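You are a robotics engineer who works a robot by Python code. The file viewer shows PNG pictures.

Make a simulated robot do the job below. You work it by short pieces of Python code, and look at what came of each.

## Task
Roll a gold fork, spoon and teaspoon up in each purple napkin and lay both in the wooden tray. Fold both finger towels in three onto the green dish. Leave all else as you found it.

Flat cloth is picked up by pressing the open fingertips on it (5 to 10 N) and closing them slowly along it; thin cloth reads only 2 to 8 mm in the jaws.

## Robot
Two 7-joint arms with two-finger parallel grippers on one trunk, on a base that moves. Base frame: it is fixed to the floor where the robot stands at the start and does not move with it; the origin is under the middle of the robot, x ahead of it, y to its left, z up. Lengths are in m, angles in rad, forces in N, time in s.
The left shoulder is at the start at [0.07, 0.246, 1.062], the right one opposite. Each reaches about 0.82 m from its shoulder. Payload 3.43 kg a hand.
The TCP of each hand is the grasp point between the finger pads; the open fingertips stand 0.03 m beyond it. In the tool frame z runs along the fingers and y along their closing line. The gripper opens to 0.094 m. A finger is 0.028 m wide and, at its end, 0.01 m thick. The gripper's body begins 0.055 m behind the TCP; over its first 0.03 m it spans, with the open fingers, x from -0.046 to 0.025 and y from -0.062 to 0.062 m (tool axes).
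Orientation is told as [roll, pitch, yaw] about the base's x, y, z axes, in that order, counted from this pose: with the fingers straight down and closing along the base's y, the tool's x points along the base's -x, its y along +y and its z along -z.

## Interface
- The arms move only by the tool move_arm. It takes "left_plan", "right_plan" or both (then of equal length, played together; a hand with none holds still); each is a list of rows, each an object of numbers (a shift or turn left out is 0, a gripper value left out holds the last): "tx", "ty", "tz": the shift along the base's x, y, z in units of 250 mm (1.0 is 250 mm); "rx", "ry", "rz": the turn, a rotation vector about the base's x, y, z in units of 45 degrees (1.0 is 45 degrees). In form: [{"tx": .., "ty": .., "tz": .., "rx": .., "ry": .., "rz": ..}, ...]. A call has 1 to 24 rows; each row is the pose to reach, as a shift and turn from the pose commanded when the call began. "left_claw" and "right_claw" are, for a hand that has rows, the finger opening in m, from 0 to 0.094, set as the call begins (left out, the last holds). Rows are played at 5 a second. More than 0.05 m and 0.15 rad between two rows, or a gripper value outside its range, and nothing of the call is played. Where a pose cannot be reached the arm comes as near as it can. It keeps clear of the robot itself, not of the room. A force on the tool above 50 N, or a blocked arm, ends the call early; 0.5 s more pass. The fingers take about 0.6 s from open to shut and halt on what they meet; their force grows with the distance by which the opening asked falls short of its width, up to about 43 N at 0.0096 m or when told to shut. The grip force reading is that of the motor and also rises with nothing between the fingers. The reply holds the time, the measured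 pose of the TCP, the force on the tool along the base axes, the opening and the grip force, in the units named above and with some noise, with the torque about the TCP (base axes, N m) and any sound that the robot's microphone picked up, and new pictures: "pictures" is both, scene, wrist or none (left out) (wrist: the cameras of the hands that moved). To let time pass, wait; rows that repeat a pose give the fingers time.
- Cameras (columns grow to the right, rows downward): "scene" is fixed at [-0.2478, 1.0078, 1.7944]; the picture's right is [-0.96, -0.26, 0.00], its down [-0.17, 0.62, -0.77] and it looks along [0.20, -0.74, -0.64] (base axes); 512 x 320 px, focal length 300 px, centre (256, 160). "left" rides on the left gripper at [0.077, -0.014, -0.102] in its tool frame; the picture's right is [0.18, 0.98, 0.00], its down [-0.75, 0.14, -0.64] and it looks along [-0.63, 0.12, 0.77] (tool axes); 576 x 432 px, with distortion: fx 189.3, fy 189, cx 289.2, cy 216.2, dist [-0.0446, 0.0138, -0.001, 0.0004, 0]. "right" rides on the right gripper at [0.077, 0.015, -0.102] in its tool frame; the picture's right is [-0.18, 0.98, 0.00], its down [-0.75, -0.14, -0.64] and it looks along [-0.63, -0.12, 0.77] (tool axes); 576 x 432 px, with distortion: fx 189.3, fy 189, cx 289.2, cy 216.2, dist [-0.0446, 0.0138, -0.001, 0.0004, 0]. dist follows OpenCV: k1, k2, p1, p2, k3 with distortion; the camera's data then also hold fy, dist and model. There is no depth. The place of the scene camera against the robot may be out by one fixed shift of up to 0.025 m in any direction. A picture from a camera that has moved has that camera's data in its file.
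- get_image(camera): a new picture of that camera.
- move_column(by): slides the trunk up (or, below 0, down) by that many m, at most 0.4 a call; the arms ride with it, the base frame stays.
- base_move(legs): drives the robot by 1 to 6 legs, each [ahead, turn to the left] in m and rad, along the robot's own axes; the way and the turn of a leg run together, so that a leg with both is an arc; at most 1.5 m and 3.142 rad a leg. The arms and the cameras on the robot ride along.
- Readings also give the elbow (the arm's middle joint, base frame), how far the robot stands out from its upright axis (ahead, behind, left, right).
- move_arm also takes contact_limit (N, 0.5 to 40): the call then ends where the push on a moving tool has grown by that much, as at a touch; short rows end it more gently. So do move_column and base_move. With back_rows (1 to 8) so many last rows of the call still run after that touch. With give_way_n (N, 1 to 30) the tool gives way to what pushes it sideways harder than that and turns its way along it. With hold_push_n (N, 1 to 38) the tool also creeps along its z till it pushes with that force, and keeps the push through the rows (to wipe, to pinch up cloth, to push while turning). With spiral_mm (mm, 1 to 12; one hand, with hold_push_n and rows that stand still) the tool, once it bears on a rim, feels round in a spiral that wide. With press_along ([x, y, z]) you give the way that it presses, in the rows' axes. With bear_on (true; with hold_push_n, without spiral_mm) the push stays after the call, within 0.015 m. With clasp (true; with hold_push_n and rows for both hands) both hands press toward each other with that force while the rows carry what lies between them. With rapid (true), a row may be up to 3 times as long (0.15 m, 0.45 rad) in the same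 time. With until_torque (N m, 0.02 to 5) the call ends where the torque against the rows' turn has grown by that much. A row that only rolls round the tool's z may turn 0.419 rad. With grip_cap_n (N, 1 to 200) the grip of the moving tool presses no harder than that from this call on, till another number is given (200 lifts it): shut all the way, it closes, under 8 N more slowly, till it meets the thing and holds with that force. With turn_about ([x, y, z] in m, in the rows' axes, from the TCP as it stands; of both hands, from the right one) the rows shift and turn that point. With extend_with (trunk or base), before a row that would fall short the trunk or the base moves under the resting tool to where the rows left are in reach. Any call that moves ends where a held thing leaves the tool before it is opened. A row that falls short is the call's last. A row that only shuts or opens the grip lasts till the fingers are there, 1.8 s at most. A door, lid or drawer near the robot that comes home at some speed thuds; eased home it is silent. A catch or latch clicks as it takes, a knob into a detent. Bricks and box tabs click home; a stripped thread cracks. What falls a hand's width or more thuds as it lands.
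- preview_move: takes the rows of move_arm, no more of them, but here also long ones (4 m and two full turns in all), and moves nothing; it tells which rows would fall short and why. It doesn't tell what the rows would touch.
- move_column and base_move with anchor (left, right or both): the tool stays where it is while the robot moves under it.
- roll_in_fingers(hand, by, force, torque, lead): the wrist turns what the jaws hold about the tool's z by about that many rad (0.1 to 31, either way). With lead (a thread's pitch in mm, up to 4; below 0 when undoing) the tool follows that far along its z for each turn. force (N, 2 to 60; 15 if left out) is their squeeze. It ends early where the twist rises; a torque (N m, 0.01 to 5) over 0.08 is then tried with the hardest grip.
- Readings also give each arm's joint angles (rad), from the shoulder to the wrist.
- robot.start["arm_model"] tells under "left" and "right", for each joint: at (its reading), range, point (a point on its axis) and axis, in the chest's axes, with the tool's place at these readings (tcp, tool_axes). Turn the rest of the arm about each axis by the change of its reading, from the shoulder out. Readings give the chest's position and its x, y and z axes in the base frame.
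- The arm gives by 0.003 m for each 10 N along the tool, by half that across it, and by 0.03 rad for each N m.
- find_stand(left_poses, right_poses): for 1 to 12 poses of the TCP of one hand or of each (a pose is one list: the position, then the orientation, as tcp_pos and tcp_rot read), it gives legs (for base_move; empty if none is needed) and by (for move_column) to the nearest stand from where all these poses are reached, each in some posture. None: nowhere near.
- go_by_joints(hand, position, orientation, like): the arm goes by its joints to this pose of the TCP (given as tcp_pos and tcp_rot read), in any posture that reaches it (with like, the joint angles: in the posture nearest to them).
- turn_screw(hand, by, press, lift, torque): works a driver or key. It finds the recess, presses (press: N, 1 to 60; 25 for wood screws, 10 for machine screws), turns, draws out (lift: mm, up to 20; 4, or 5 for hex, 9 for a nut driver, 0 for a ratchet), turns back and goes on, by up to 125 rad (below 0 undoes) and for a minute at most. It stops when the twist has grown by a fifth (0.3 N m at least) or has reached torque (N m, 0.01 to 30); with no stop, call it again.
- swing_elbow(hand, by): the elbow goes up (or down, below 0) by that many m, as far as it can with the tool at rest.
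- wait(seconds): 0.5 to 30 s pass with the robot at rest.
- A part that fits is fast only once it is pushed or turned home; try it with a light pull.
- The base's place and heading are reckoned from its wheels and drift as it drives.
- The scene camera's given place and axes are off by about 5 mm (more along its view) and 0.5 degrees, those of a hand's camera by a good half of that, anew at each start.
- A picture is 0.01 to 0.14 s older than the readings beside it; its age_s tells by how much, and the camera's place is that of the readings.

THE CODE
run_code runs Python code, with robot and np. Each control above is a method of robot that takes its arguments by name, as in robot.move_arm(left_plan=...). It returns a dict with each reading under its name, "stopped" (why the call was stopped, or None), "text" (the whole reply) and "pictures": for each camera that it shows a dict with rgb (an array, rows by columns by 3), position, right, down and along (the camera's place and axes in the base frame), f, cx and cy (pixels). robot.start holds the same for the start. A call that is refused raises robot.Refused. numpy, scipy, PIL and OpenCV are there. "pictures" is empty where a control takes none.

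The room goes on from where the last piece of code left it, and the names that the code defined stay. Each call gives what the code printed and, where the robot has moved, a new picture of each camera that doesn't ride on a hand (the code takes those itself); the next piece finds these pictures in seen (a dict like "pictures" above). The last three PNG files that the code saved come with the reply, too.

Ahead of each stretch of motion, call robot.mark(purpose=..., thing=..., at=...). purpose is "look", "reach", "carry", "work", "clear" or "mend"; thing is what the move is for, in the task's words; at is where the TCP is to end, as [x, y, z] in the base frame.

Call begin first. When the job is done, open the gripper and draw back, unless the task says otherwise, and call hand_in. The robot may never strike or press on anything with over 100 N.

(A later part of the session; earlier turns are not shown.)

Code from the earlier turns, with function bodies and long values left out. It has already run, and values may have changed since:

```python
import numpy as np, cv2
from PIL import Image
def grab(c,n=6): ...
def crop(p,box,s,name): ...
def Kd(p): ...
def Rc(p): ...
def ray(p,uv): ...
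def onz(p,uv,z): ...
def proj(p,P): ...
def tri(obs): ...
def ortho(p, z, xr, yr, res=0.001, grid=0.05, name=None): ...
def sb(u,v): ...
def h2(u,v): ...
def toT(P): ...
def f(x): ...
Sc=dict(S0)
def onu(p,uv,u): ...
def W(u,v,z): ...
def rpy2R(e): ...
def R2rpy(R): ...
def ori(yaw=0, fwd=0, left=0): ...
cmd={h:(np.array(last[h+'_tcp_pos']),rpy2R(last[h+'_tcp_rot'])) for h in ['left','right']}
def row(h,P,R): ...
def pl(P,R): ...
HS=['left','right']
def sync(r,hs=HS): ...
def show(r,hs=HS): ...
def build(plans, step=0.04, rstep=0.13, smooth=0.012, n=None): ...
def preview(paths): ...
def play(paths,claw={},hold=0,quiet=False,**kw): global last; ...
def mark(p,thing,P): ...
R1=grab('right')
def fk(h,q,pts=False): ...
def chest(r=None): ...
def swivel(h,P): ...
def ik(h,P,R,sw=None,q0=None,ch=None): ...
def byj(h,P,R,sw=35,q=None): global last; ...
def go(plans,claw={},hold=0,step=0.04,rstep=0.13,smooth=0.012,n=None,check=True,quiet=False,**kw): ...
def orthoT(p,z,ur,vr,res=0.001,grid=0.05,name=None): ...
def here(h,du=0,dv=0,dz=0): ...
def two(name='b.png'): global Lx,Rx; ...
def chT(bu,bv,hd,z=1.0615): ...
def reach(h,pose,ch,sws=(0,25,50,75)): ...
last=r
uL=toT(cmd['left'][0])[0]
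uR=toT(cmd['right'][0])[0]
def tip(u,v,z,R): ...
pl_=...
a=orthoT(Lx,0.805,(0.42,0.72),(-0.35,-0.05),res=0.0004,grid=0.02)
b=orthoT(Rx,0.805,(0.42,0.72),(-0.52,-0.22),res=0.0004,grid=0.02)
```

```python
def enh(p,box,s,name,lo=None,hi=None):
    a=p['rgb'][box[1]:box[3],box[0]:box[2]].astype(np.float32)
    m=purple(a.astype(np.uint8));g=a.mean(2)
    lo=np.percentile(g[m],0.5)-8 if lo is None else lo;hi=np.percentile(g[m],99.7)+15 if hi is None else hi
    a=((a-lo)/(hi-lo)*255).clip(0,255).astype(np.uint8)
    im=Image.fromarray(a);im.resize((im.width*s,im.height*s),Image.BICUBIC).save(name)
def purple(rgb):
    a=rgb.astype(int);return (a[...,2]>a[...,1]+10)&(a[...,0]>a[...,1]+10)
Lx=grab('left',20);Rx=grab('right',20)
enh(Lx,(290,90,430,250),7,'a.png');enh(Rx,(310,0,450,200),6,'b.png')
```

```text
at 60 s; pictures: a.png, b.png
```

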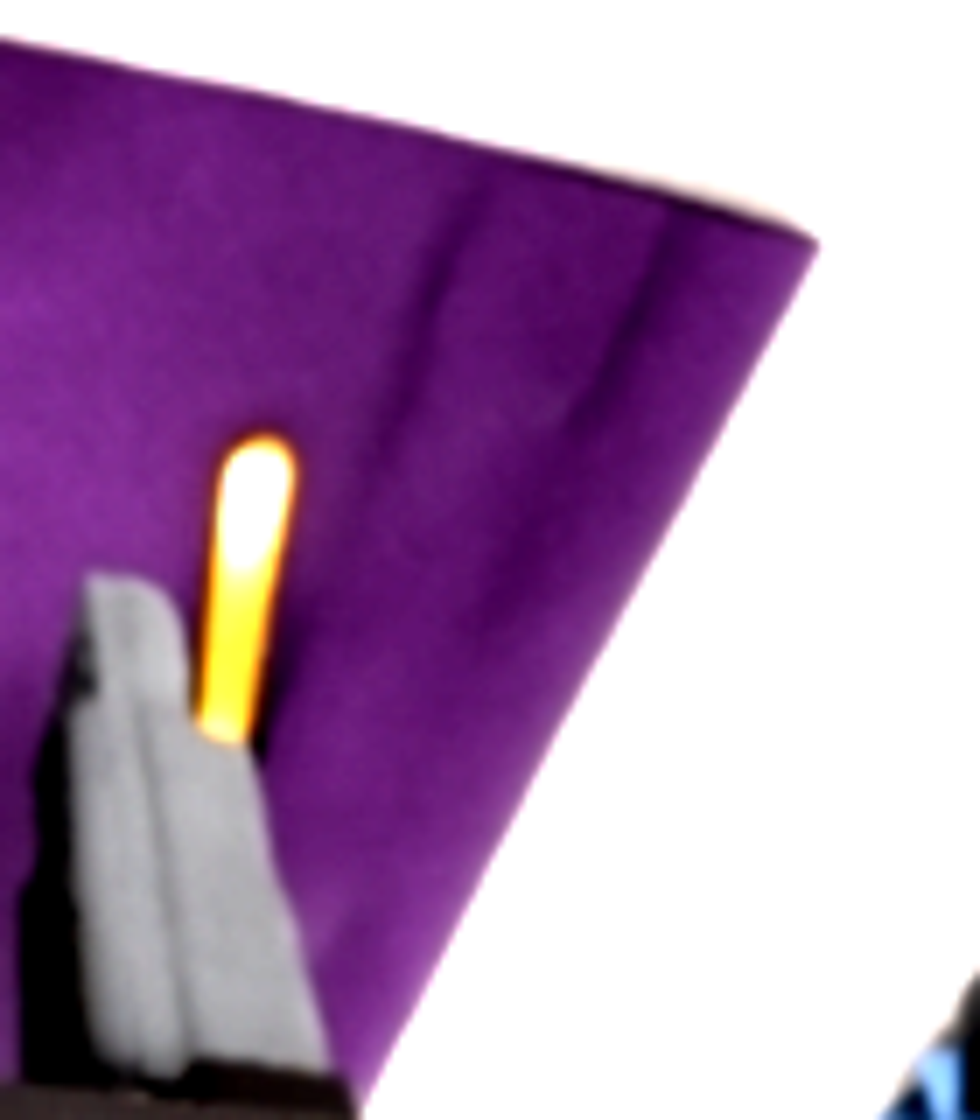

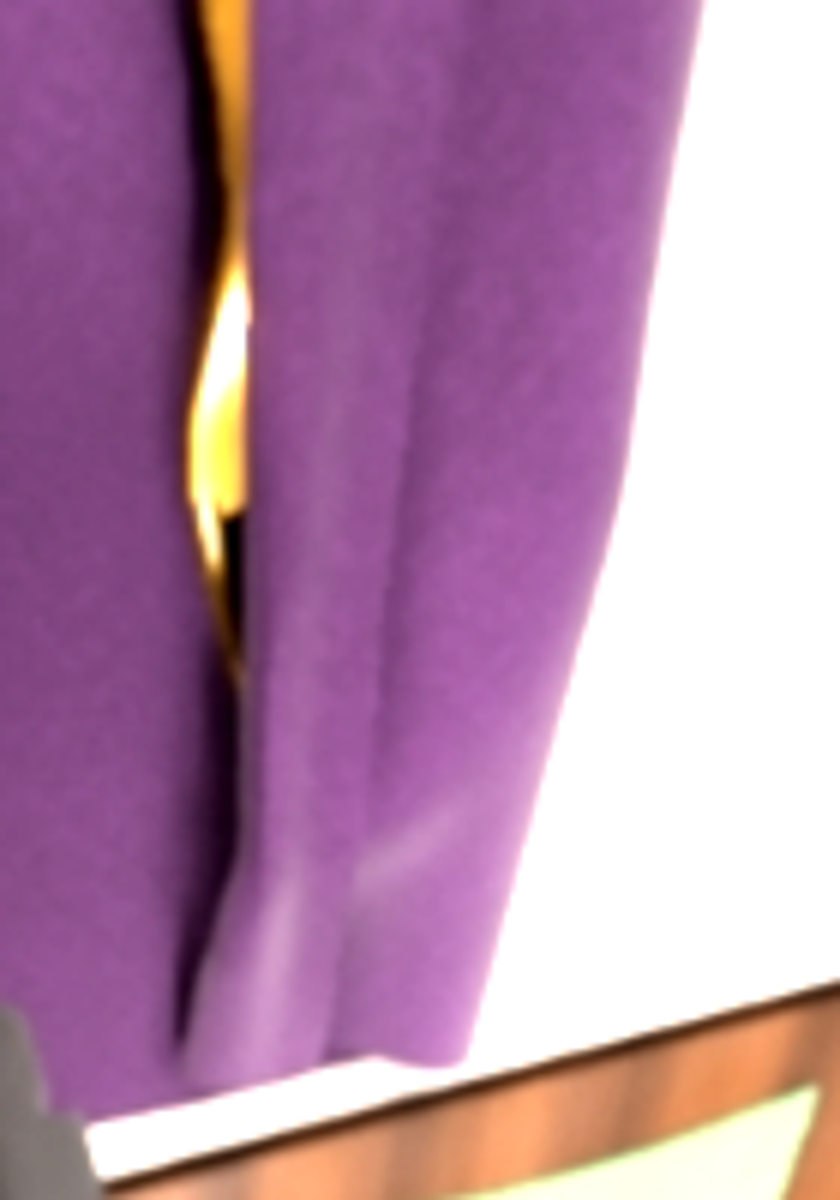

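```python
mark('reach','right purple napkin',W(0.472,-0.2,0.83))
go({h:[tip(0.475,v,0.825,ori(-90,1.5)),tip(0.4715,v,0.812,ori(-90,1.5)),tip(0.4715,v,0.8025,ori(-90,1.5))] for h,v in [('left',-0.20),('right',-0.39)]},claw={h:0.025 for h in HS},step=0.02,smooth=0.004)
mark('work','right purple napkin',W(0.472,-0.2,0.83))
r=play({h:[cmd[h]] for h in HS},hold=2,hold_push_n=7)
Lx=grab('left');Rx=grab('right');A=np.hstack([Lx['rgb'][60:240,200:380],Rx['rgb'][60:240,200:380]])
r=play({h:[here(h,du=0.003)] for h in HS},claw={h:0.013 for h in HS},hold=0,hold_push_n=7)
Lx=grab('left');Rx=grab('right');B=np.hstack([Lx['rgb'][60:240,200:380],Rx['rgb'][60:240,200:380]])
Image.fromarray(np.vstack([A,B])).resize((1260,1260),Image.BICUBIC).save('a.png')
```

```text
t 61.8 stopped: None base [0.1917, 0.0226, -0.223] chest z 1.0614
  left uvz [ 0.4707 -0.1995  0.8328] zax [ 0.03  0.   -1.  ] yax [1.   0.   0.03] F [ 0.4  0.7 -0.4] gap 0.0248 gf 0.0 elb [0.58 0.08 1.16] q [ 1.96 -0.03  1.2   1.83 -0.92 -1.34  0.88]
  right uvz [ 0.4701 -0.3903  0.8322] zax [ 0.02 -0.   -1.  ] yax [ 1.   -0.    0.02] F [-0.7 -0.8  1.3] gap 0.0245 gf 0.1 elb [ 0.32 -0.29  1.31] q [ 2.69 -0.09 -0.12  2.26  0.46 -0.52  0.99]
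  > left joints allow a turn about the tool's z of: [4.538, -2.094]
  > right joints allow a turn about the tool's z of: [1.047, -5.585]
t 62.6 stopped: None base [0.1917, 0.0226, -0.223] chest z 1.0617
  left uvz [ 0.4705 -0.1995  0.8307] zax [ 0.03 -0.   -1.  ] yax [1.   0.   0.03] F [1.4 0.8 9.8] gap 0.0248 gf 0.1 elb [0.58 0.08 1.16] q [ 1.95 -0.03  1.19  1.83 -0.92 -1.33  0.88]
  right uvz [ 0.4703 -0.3899  0.8313] zax [ 0.03 -0.   -1.  ] yax [ 1.   -0.    0.03] F [ 0.1 -1.1  4.8] gap 0.0245 gf 0.1 elb [ 0.33 -0.29  1.31] q [ 2.69 -0.09 -0.12  2.26  0.46 -0.51  0.98]
  > left joints allow a turn about the tool's z of: [4.538, -2.094]
  > right joints allow a turn about the tool's z of: [1.047, -5.585]
t 63.5 stopped: None base [0.1916, 0.0226, -0.223] chest z 1.0614
  left uvz [ 0.4723 -0.1995  0.8308] zax [ 0.03 -0.   -1.  ] yax [1.   0.   0.03] F [-1.  -0.2  7.4] gap 0.0129 gf 0.1 elb [0.58 0.08 1.16] q [ 1.95 -0.03  1.19  1.83 -0.92 -1.33  0.87]
  right uvz [ 0.4721 -0.3893  0.8311] zax [ 0.03 -0.   -1.  ] yax [ 1.   -0.    0.03] F [-2.2 -1.4  6.8] gap 0.0126 gf 0.9 elb [ 0.33 -0.29  1.31] q [ 2.68 -0.09 -0.12  2.25  0.47 -0.51  0.99]
  > left joints allow a turn about the tool's z of: [4.538, -2.094]
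  > right joints allow a turn about the tool's z of: [1.047, -5.585]
at 64 s; pictures: scene, a.png
```

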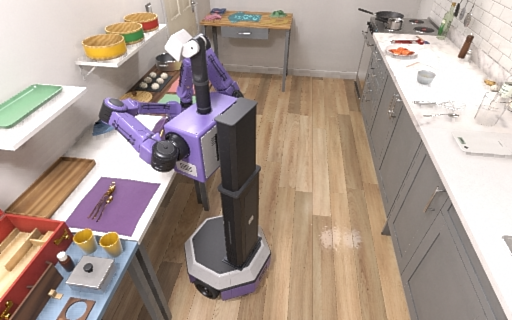

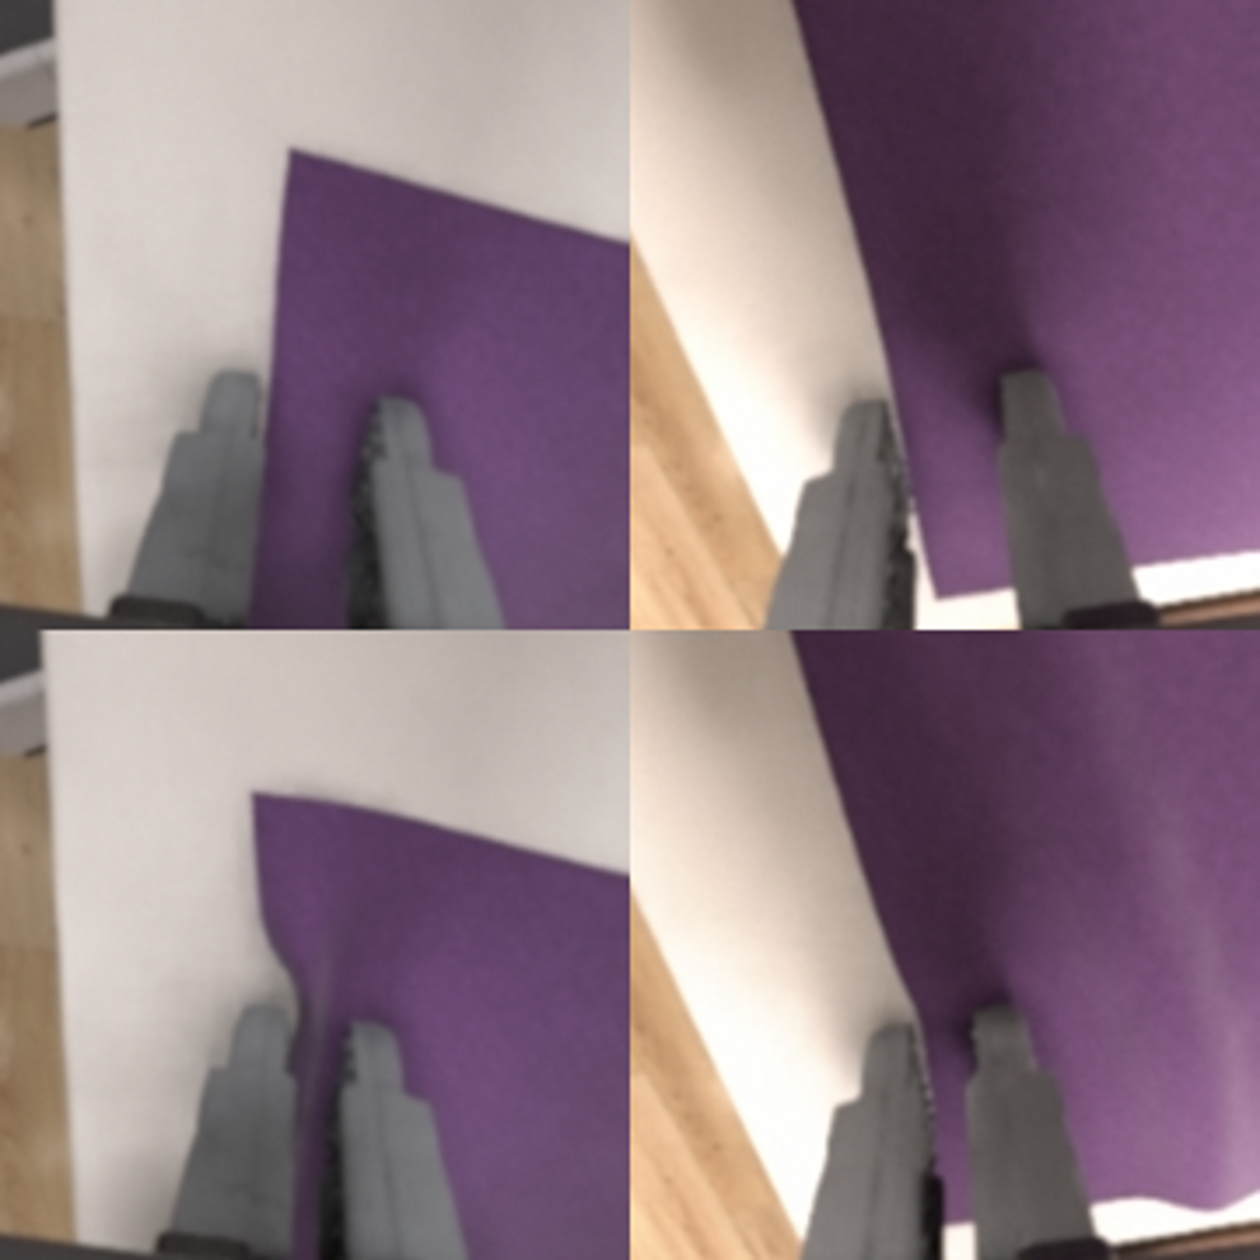

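```python
mark('mend','right purple napkin',W(0.477,-0.39,0.83))
P=cmd['right'][0]+W(0.006,0,0)
r=play({'right':[(P,ori(-90,1.0)),(P,ori(-90,0.0))]},claw={'right':0.026},hold=1,hold_push_n=8,quiet=True)
r=play({'right':[cmd['right']]},claw={'right':0.014},hold=0,hold_push_n=8)
Lx=grab('left');Rx=grab('right');A=np.hstack([Lx['rgb'][60:240,200:380],Rx['rgb'][60:240,200:380]])
Image.fromarray(A).resize((1260,630),Image.BICUBIC).save('a.png')
```

```text
t 65.9 stopped: None base [0.1917, 0.0226, -0.223] chest z 1.0614
  right uvz [ 0.4792 -0.3895  0.8309] zax [ 0. -0. -1.] yax [ 1. -0.  0.] F [-0.4 -1.4  7.6] gap 0.0129 gf 0.7 elb [ 0.33 -0.28  1.3 ] q [ 2.66 -0.11 -0.12  2.21  0.48 -0.56  1.02]
  > right joints allow a turn about the tool's z of: [0.873, -5.585]
at 66 s; pictures: scene, a.png
```

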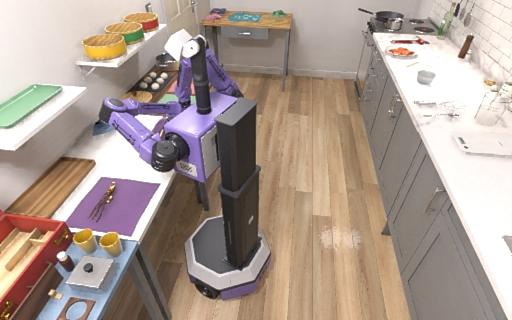

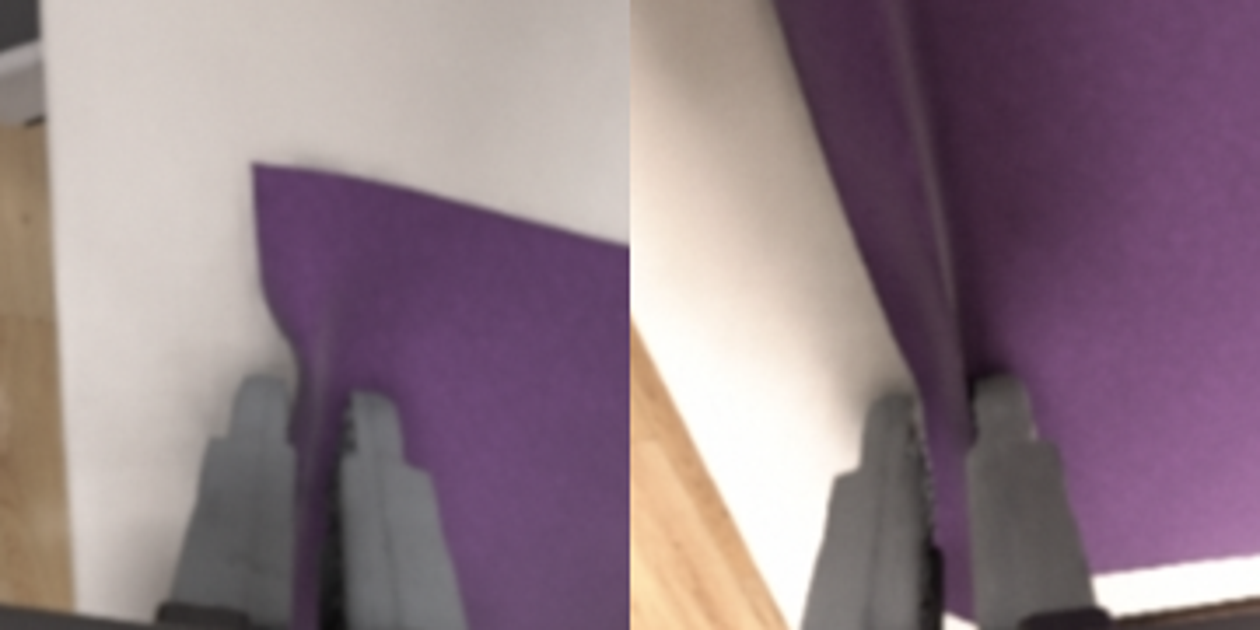

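```python
mark('work','right purple napkin',W(0.62,-0.2,0.91))
r=play({h:[cmd[h]] for h in HS},claw={h:0.0 for h in HS},hold=2,hold_push_n=6)
def unpress(hs=HS):
    # the commanded pose lies deeper than the measured one by the arm's give
    for h in hs:
        P=np.array(last[h+'_tcp_pos']);P[2]-=0.0004*max(0,last[h+'_contact_force'][2]);cmd[h]=(P,rpy2R(last[h+'_tcp_rot']))
unpress()
go({h:[tip(0.485,v,0.825,ori(-90,0)),tip(0.53,v,0.868,ori(-90,0)),tip(0.585,v,0.892,ori(-90,-5)),tip(0.635,v,0.89,ori(-90,-10))] for h,v in [('left',-0.199),('right',-0.391)]},step=0.018,smooth=0.008,hold=1)
two()
```

```text
t 66.8 stopped: None base [0.1917, 0.0226, -0.223] chest z 1.0613
  left uvz [ 0.4731 -0.1993  0.8309] zax [ 0.03 -0.   -1.  ] yax [1.   0.   0.03] F [-0.5 -0.3  3.7] gap 0.0018 gf 42.9 elb [0.58 0.08 1.16] q [ 1.95 -0.02  1.19  1.83 -0.92 -1.33  0.87]
  right uvz [ 0.4795 -0.3894  0.831 ] zax [ 0. -0. -1.] yax [ 1. -0.  0.] F [-0.6 -1.3  7.1] gap 0.0018 gf 42.7 elb [ 0.33 -0.28  1.3 ] q [ 2.66 -0.12 -0.11  2.21  0.48 -0.56  1.02]
  > left joints allow a turn about the tool's z of: [4.538, -2.094]
  > right joints allow a turn about the tool's z of: [0.873, -5.585]
t 70.5 stopped: None base [0.1917, 0.0226, -0.223] chest z 1.061
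  left uvz [ 0.6409 -0.1992  0.9186] zax [-0.18  0.   -0.98] yax [ 0.98 -0.   -0.18] F [ 0.3 -0.4  0.4] gap 0.0018 gf 43.7 elb [0.61 0.13 1.14] q [ 1.89  0.15  1.28  1.33 -0.49 -1.74  0.4 ]
  right uvz [ 0.6403 -0.3912  0.9201] zax [-0.17  0.   -0.98] yax [ 0.98 -0.   -0.17] F [-1.   0.6  0.6] gap 0.0018 gf 42.8 elb [ 0.39 -0.28  1.25] q [ 2.41 -0.18 -0.08  1.38  0.55 -1.42  1.61]
  > left joints allow a turn about the tool's z of: [4.189, -3.142]
  > right joints allow a turn about the tool's z of: [0.873, -6.109]
at 70 s; pictures: scene, b.png
```

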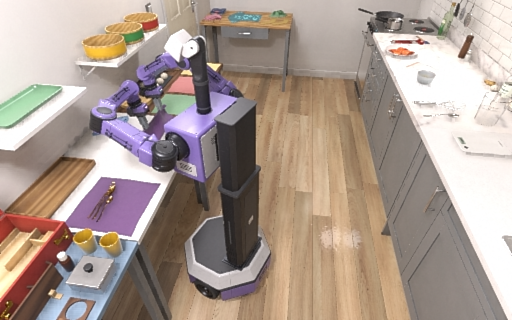

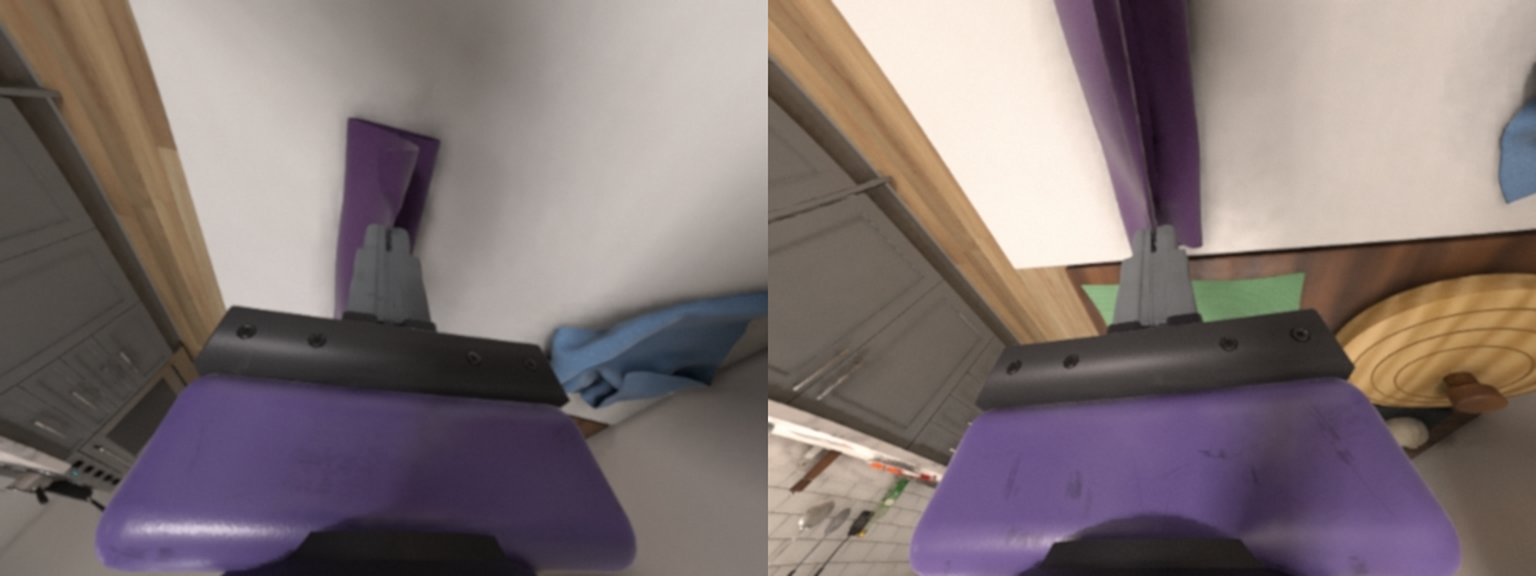

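```python
a=orthoT(Lx,0.803,(0.5,0.75),(-0.35,-0.05),res=0.0004,grid=0.02)
b=orthoT(Rx,0.803,(0.5,0.75),(-0.52,-0.22),res=0.0004,grid=0.02)
Image.fromarray(np.hstack([a[:620],b[:620]])).save('a.png')
print(toT(Lx['position']),toT(Rx['position']))
```

```text
[ 0.6444 -0.122   1.0213] [ 0.672  -0.3142  1.0184]
at 70 s; pictures: a.png
```

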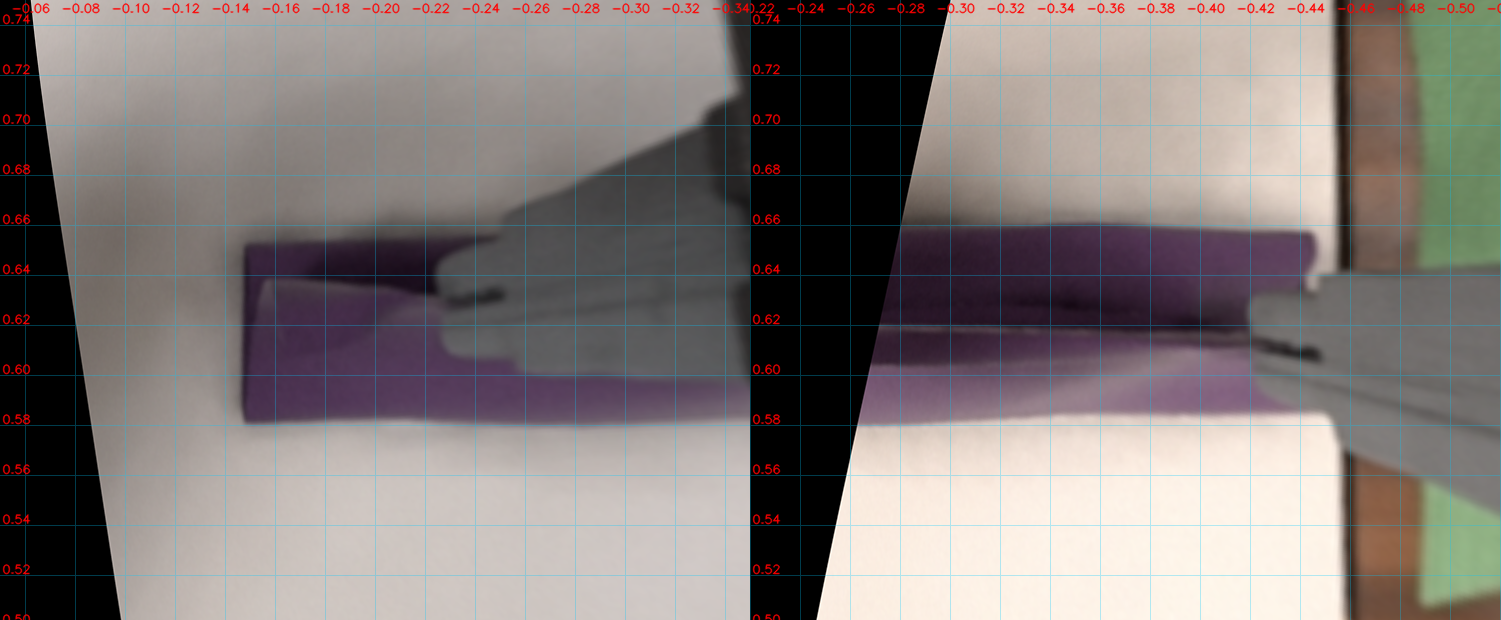

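```python
mark('work','right purple napkin',W(0.725,-0.2,0.845))
go({h:[tip(0.668,v,0.908,ori(-90,-10)),tip(0.70,v,0.882,ori(-90,-12)),tip(0.716,v,0.845,ori(-90,-12))] for h,v in [('left',-0.199),('right',-0.391)]},step=0.015,smooth=0.008,hold=1)
two()
a=orthoT(Lx,0.803,(0.55,0.80),(-0.35,-0.05),res=0.0004,grid=0.02)
b=orthoT(Rx,0.803,(0.55,0.80),(-0.52,-0.22),res=0.0004,grid=0.02)
Image.fromarray(np.hstack([a[:620],b[:620]])).save('a.png')
```

```text
t 73.0 stopped: None base [0.1917, 0.0226, -0.223] chest z 1.0617
  left uvz [ 0.7227 -0.1993  0.8735] zax [-0.2   0.   -0.98] yax [ 0.98  0.   -0.2 ] F [-0.1 -1.1  0.6] gap 0.0018 gf 43.5 elb [0.61 0.1  1.1 ] q [ 1.73  0.04  1.26  0.92 -0.5  -1.83  0.16]
  right uvz [ 0.7217 -0.3912  0.8743] zax [-0.21  0.   -0.98] yax [ 0.98 -0.   -0.21] F [0.7 0.  0.8] gap 0.0018 gf 43.0 elb [ 0.45 -0.31  1.15] q [ 1.97 -0.16 -0.08  0.75  0.61 -1.71  1.83]
  > left joints allow a turn about the tool's z of: [3.665, -3.316]
  > right joints allow a turn about the tool's z of: [1.222, -5.236]
at 73 s; pictures: scene, b.png, a.png
```

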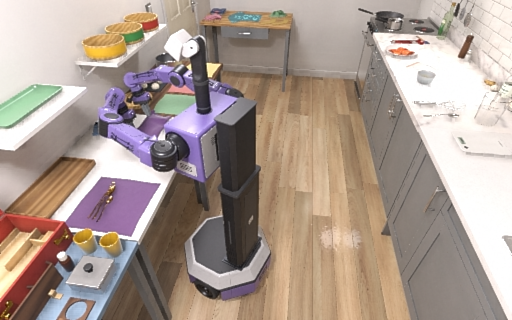

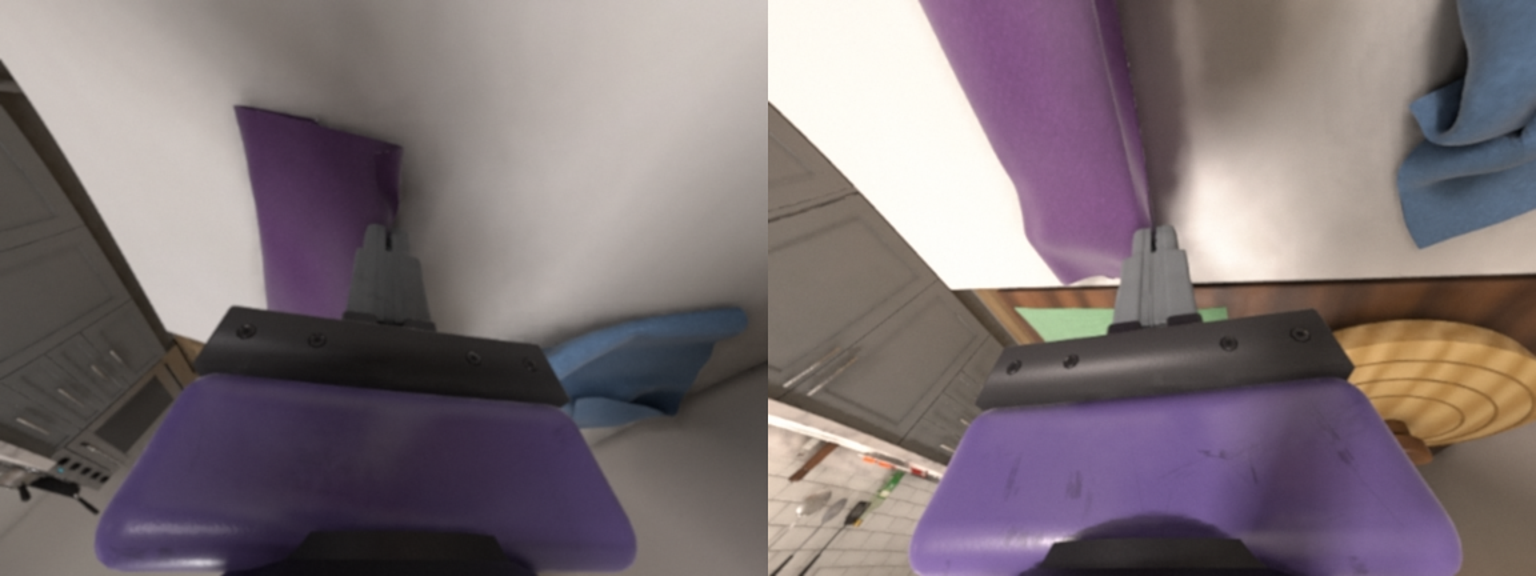

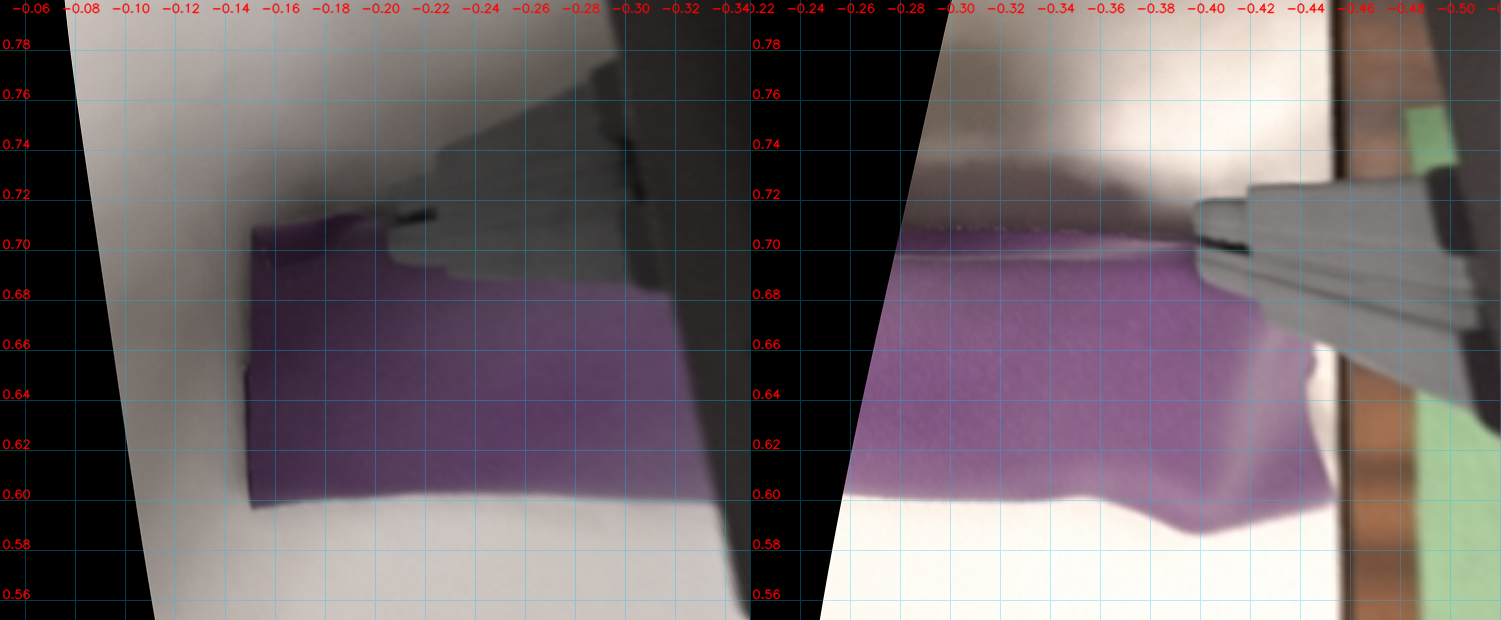

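```python
mark('work','right purple napkin',W(0.725,-0.2,0.838))
go({h:[tip(0.719,v,0.825,ori(-90,-12)),tip(0.718,v,0.808,ori(-90,-12))] for h,v in [('left',-0.199),('right',-0.391)]},step=0.015,smooth=0.004,quiet=True)
play({h:[cmd[h]] for h in HS},claw={h:0.016 for h in HS},hold=1,quiet=True)
mark('clear','right purple napkin',W(0.70,-0.25,0.90))
go({'left':[tip(0.728,-0.199,0.818,ori(-90,-8)),tip(0.735,-0.199,0.85,ori(-90,-3)),tip(0.68,-0.235,0.875,ori(-90,0))],
    'right':[tip(0.728,-0.391,0.818,ori(-90,-8)),tip(0.733,-0.391,0.85,ori(-90,-3)),tip(0.66,-0.46,0.89,ori(-90,0))]},step=0.025,smooth=0.008)
two()
a=orthoT(Lx,0.805,(0.55,0.80),(-0.40,-0.10),res=0.0004,grid=0.02)
b=orthoT(Rx,0.805,(0.55,0.80),(-0.55,-0.25),res=0.0004,grid=0.02)
Image.fromarray(np.hstack([a[:620],b[:620]])).save('a.png')
```

```text
t 77.1 stopped: None base [0.1917, 0.0226, -0.223] chest z 1.0614
  left uvz [ 0.681  -0.2348  0.9034] zax [-0. -0. -1.] yax [ 1. -0. -0.] F [0.6 0.6 0. ] gap 0.0157 gf 0.0 elb [0.6  0.09 1.13] q [ 1.86  0.    1.25  1.13 -0.65 -1.7   0.34]
  right uvz [ 0.6607 -0.4606  0.9203] zax [-0.    0.01 -1.  ] yax [ 1. -0. -0.] F [-0.7 -0.6  0.9] gap 0.0157 gf 0.1 elb [ 0.39 -0.32  1.25] q [ 2.37 -0.04 -0.14  1.31  0.5  -1.26  1.43]
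  > left joints allow a turn about the tool's z of: [3.84, -3.142]
  > right joints allow a turn about the tool's z of: [1.745, -5.236]
at 77 s; pictures: scene, b.png, a.png
```

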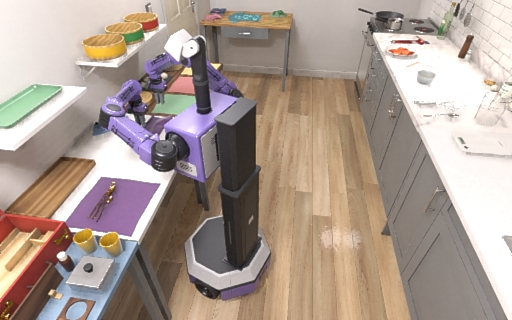

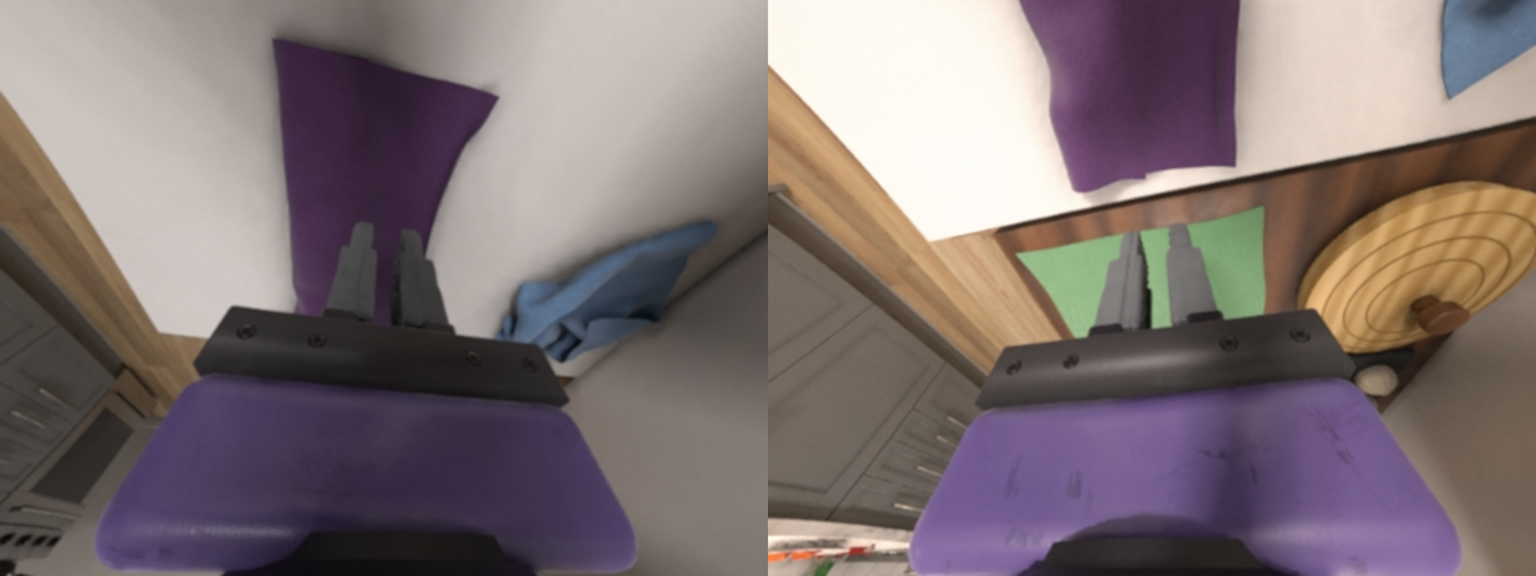

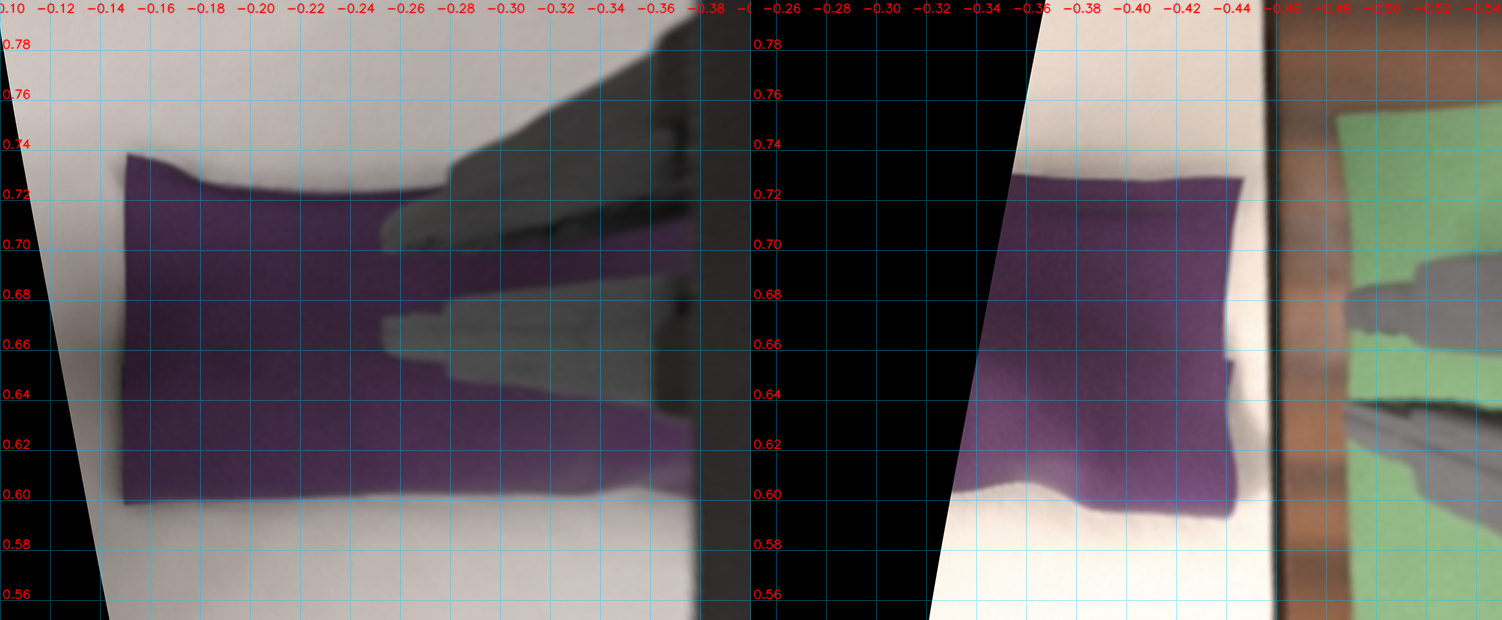

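```python
Sx=grab('scene',16)
for z in [0.82,0.83]:
    print(z,[toT(onz(Sc,sb(*q),z)) for q in [(362,463),(568,482),(295,826),(30,795)]])
crop(R1,(440,200,576,330),8,'a.png')
a=Sx['rgb'][78:160,0:100].astype(float);a=((a-150)/105*255).clip(0,255).astype(np.uint8)
Image.fromarray(a).resize((1200,984),Image.BICUBIC).save('b.png')
for z in [1.16,1.18,1.2]:
    print(z,[toT(onz(Sc,sb(*q),z)) for q in [(518,45),(85,420),(215,25),(0,140),(372,40),(50,280)]])
```

```text
0.82 [array([1.01  , 0.0138, 0.82  ]), array([0.8249, 0.0121, 0.82  ]), array([0.8071, 0.3754, 0.82  ]), array([1.0052, 0.3769, 0.82  ])]
0.83 [array([0.998 , 0.0244, 0.83  ]), array([0.8149, 0.0227, 0.83  ]), array([0.7972, 0.3822, 0.83  ]), array([0.9933, 0.3837, 0.83  ])]
1.16 [array([ 0.8049, -0.0989,  1.16  ]), array([0.78  , 0.3619, 1.16  ]), array([ 1.0546, -0.0967,  1.16  ]), array([1.0768, 0.0866, 1.16  ]), array([ 0.9191, -0.0907,  1.16  ]), array([0.9079, 0.2384, 1.16  ])]
1.18 [array([ 0.7744, -0.0623,  1.18  ]), array([0.7503, 0.3836, 1.18  ]), array([ 1.016 , -0.0602,  1.18  ]), array([1.0375, 0.1171, 1.18  ]), array([ 0.8849, -0.0544,  1.18  ]), array([0.874, 0.264, 1.18 ])]
1.2 [array([ 0.7439, -0.0258,  1.2   ]), array([0.7206, 0.4052, 1.2   ]), array([ 0.9774, -0.0238,  1.2   ]), array([0.9982, 0.1477, 1.2   ]), array([ 0.8507, -0.0181,  1.2   ]), array([0.8402, 0.2896, 1.2   ])]
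at 77 s; pictures: a.png, b.png
```

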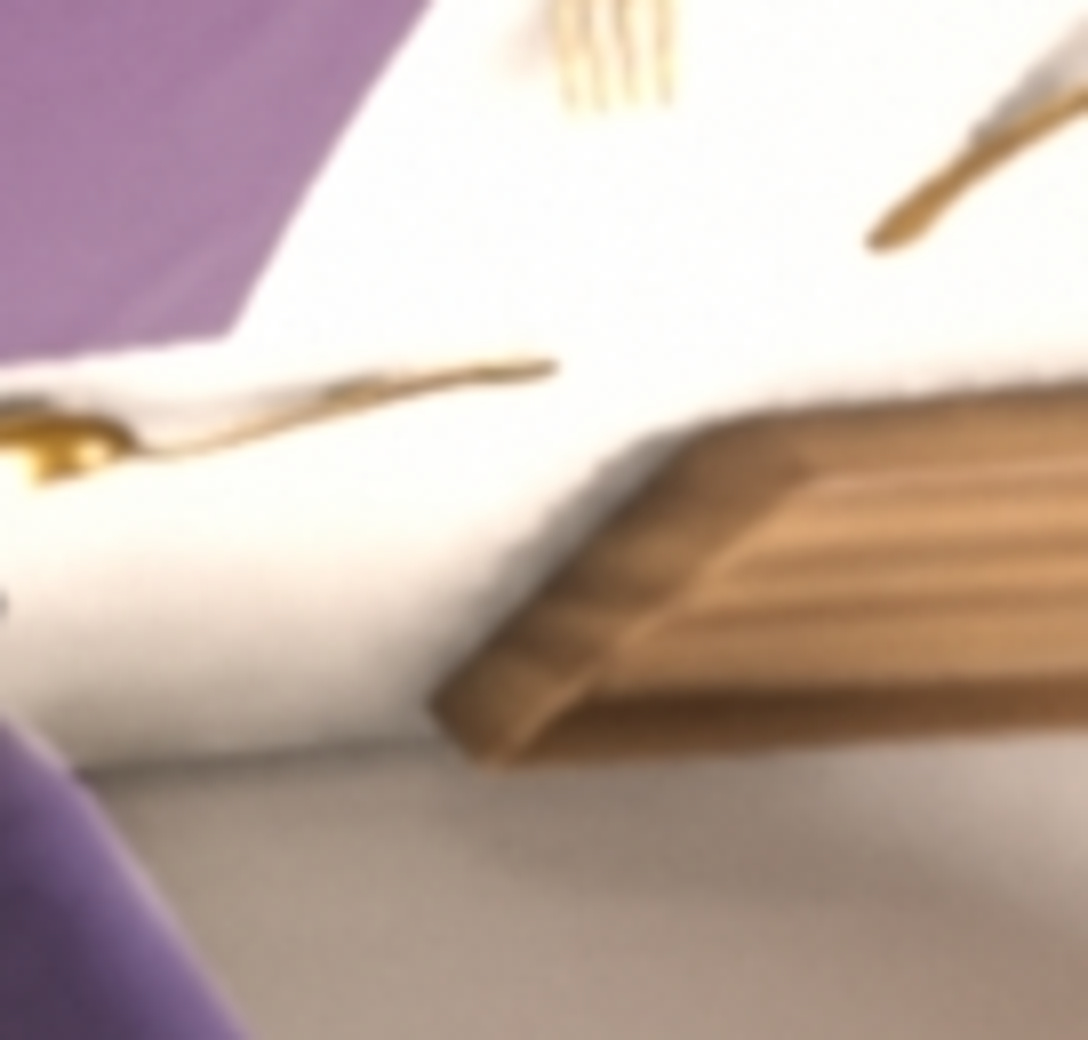

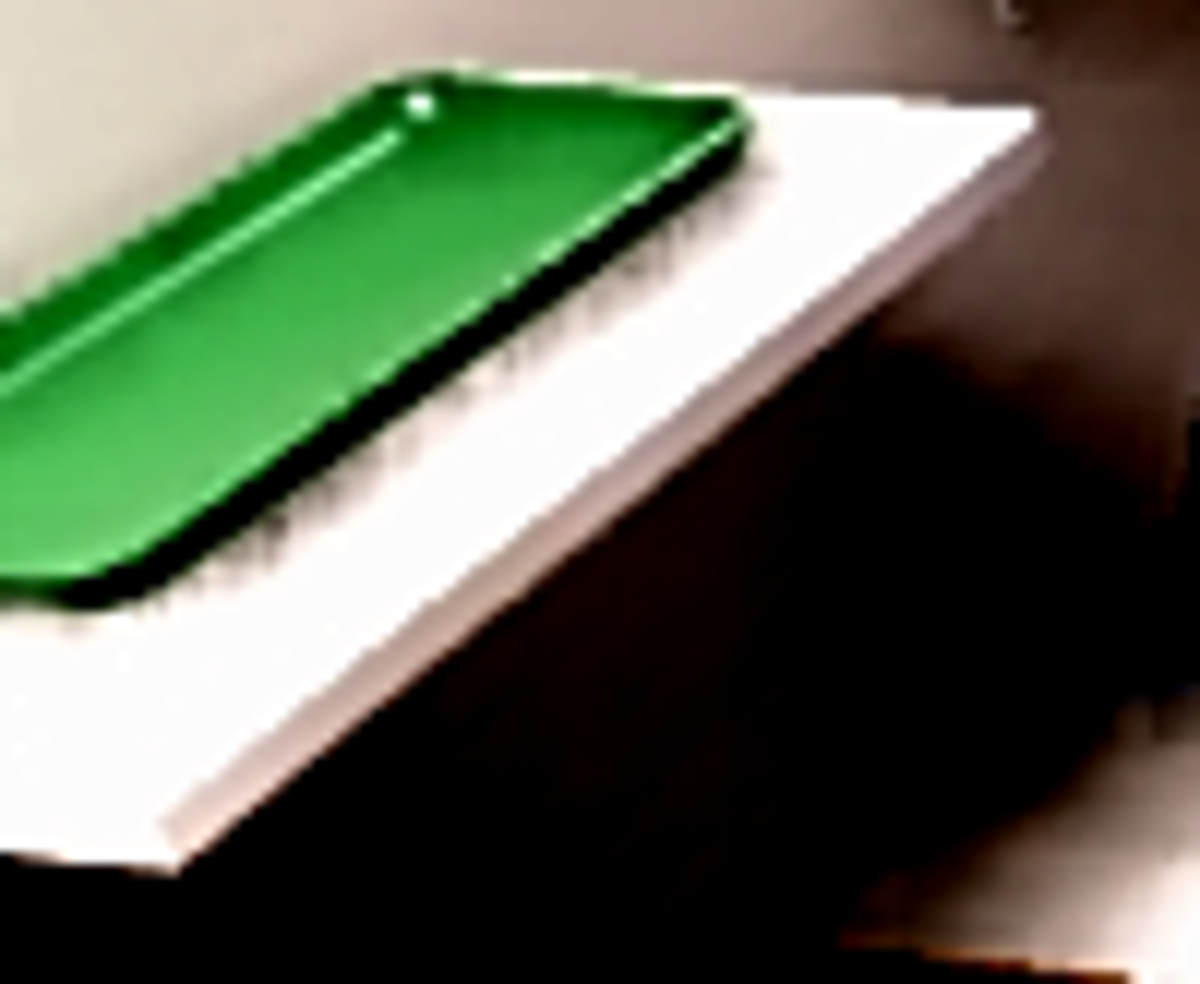

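```python
mark('reach','right purple napkin roll',W(0.631,-0.288,0.833))
go({'left':[tip(0.633,-0.286,0.85,ori(-90)),tip(0.632,-0.288,0.82,ori(-90)),tip(0.632,-0.288,0.8035,ori(-90))],'right':[(W(0.61,-0.50,0.92),ori(-90))]*3},claw={'left':0.078},step=0.025,smooth=0.006,hold=1)
Lx=grab('left');A=Lx['rgb']
r=play({'left':[cmd['left']]},claw={'left':0.0},hold=6,grip_cap_n=14)
two()
Image.fromarray(A).resize((864,648)).save('a.png')
```

```text
t 78.7 stopped: None base [0.1917, 0.0226, -0.223] chest z 1.0617
  left uvz [ 0.6322 -0.2886  0.8329] zax [-0.  0. -1.] yax [ 1. -0. -0.] F [0.3 0.8 0.8] gap 0.078 gf 0.0 elb [0.57 0.03 1.1 ] q [ 1.73 -0.21  1.19  0.99 -0.74 -1.58  0.36]
  right uvz [ 0.6099 -0.5008  0.9198] zax [-0.  0. -1.] yax [ 1. -0. -0.] F [-0.3 -1.4  0.7] gap 0.0157 gf 0.0 elb [ 0.36 -0.34  1.27] q [ 2.46  0.03 -0.21  1.48  0.44 -1.17  1.3 ]
  > left joints allow a turn about the tool's z of: [3.491, -2.443]
  > right joints allow a turn about the tool's z of: [1.92, -5.236]
t 83.9 stopped: None base [0.1917, 0.0226, -0.223] chest z 1.0617
  left uvz [ 0.6325 -0.2886  0.8319] zax [-0.  0. -1.] yax [ 1. -0. -0.] F [0.1 0.5 0.5] gap 0.0297 gf 11.5 elb [0.57 0.03 1.1 ] q [ 1.73 -0.21  1.19  0.99 -0.73 -1.58  0.36]
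  > left joints allow a turn about the tool's z of: [3.491, -2.443]
at 84 s; pictures: scene, b.png, a.png
```

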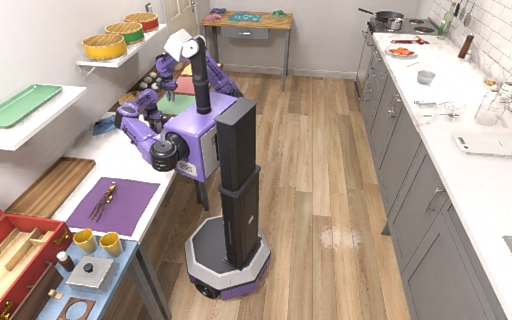

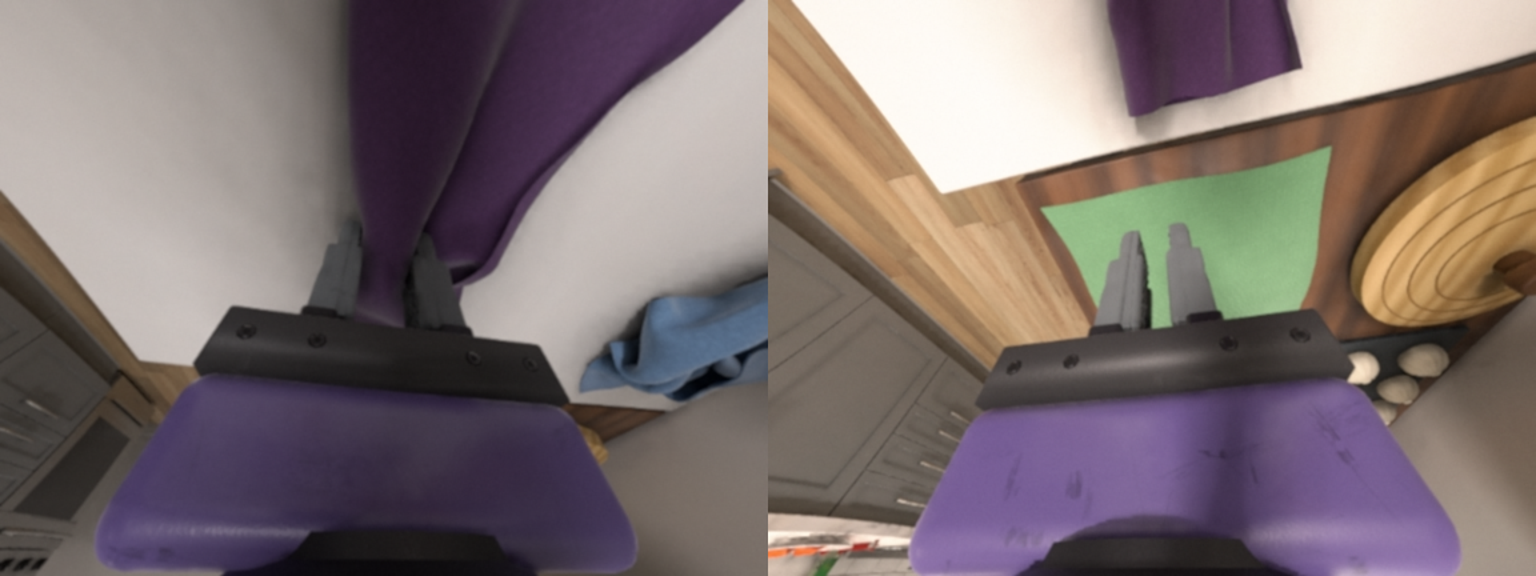

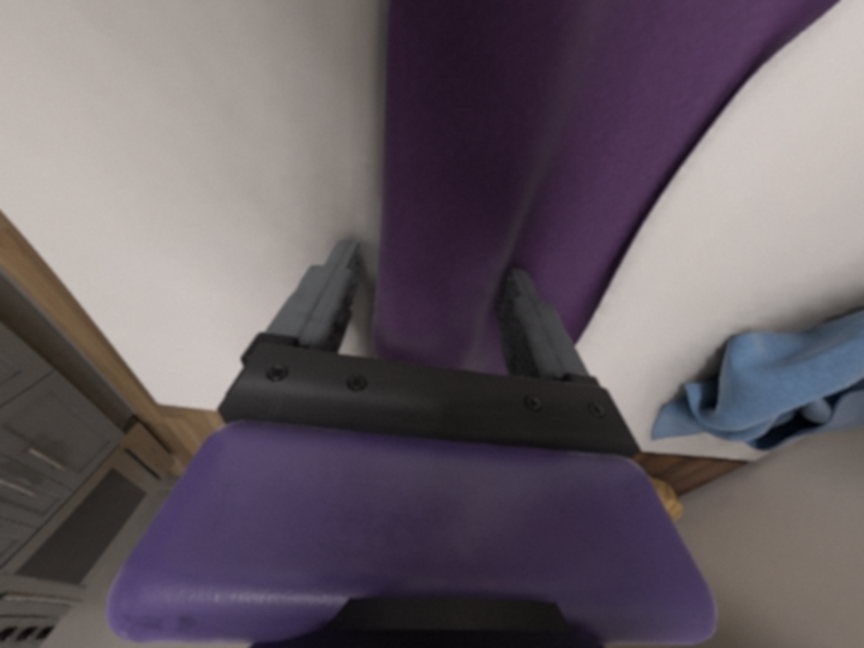

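```python
mark('carry','right purple napkin roll',W(0.68,-0.2,0.905))
go({'left':[tip(0.640,-0.288,0.83,ori(-90)),tip(0.655,-0.28,0.872,ori(-90)),tip(0.68,-0.2,0.878,ori(-90))]},step=0.016,smooth=0.008,hold=1,grip_cap_n=18)
two()
crop(grab('scene'),(70,80,200,200),9,'c.png')
```

```text
t 86.4 stopped: None base [0.1917, 0.0226, -0.223] chest z 1.0617
  left uvz [ 0.6802 -0.2     0.9064] zax [ 0.  0. -1.] yax [ 1. -0.  0.] F [ 0.   0.1 -0.9] gap 0.0283 gf 17.1 elb [0.61 0.12 1.15] q [ 1.9   0.13  1.23  1.31 -0.67 -1.66  0.35]
  > left joints allow a turn about the tool's z of: [4.014, -3.142]
at 87 s; pictures: scene, b.png, c.png
```

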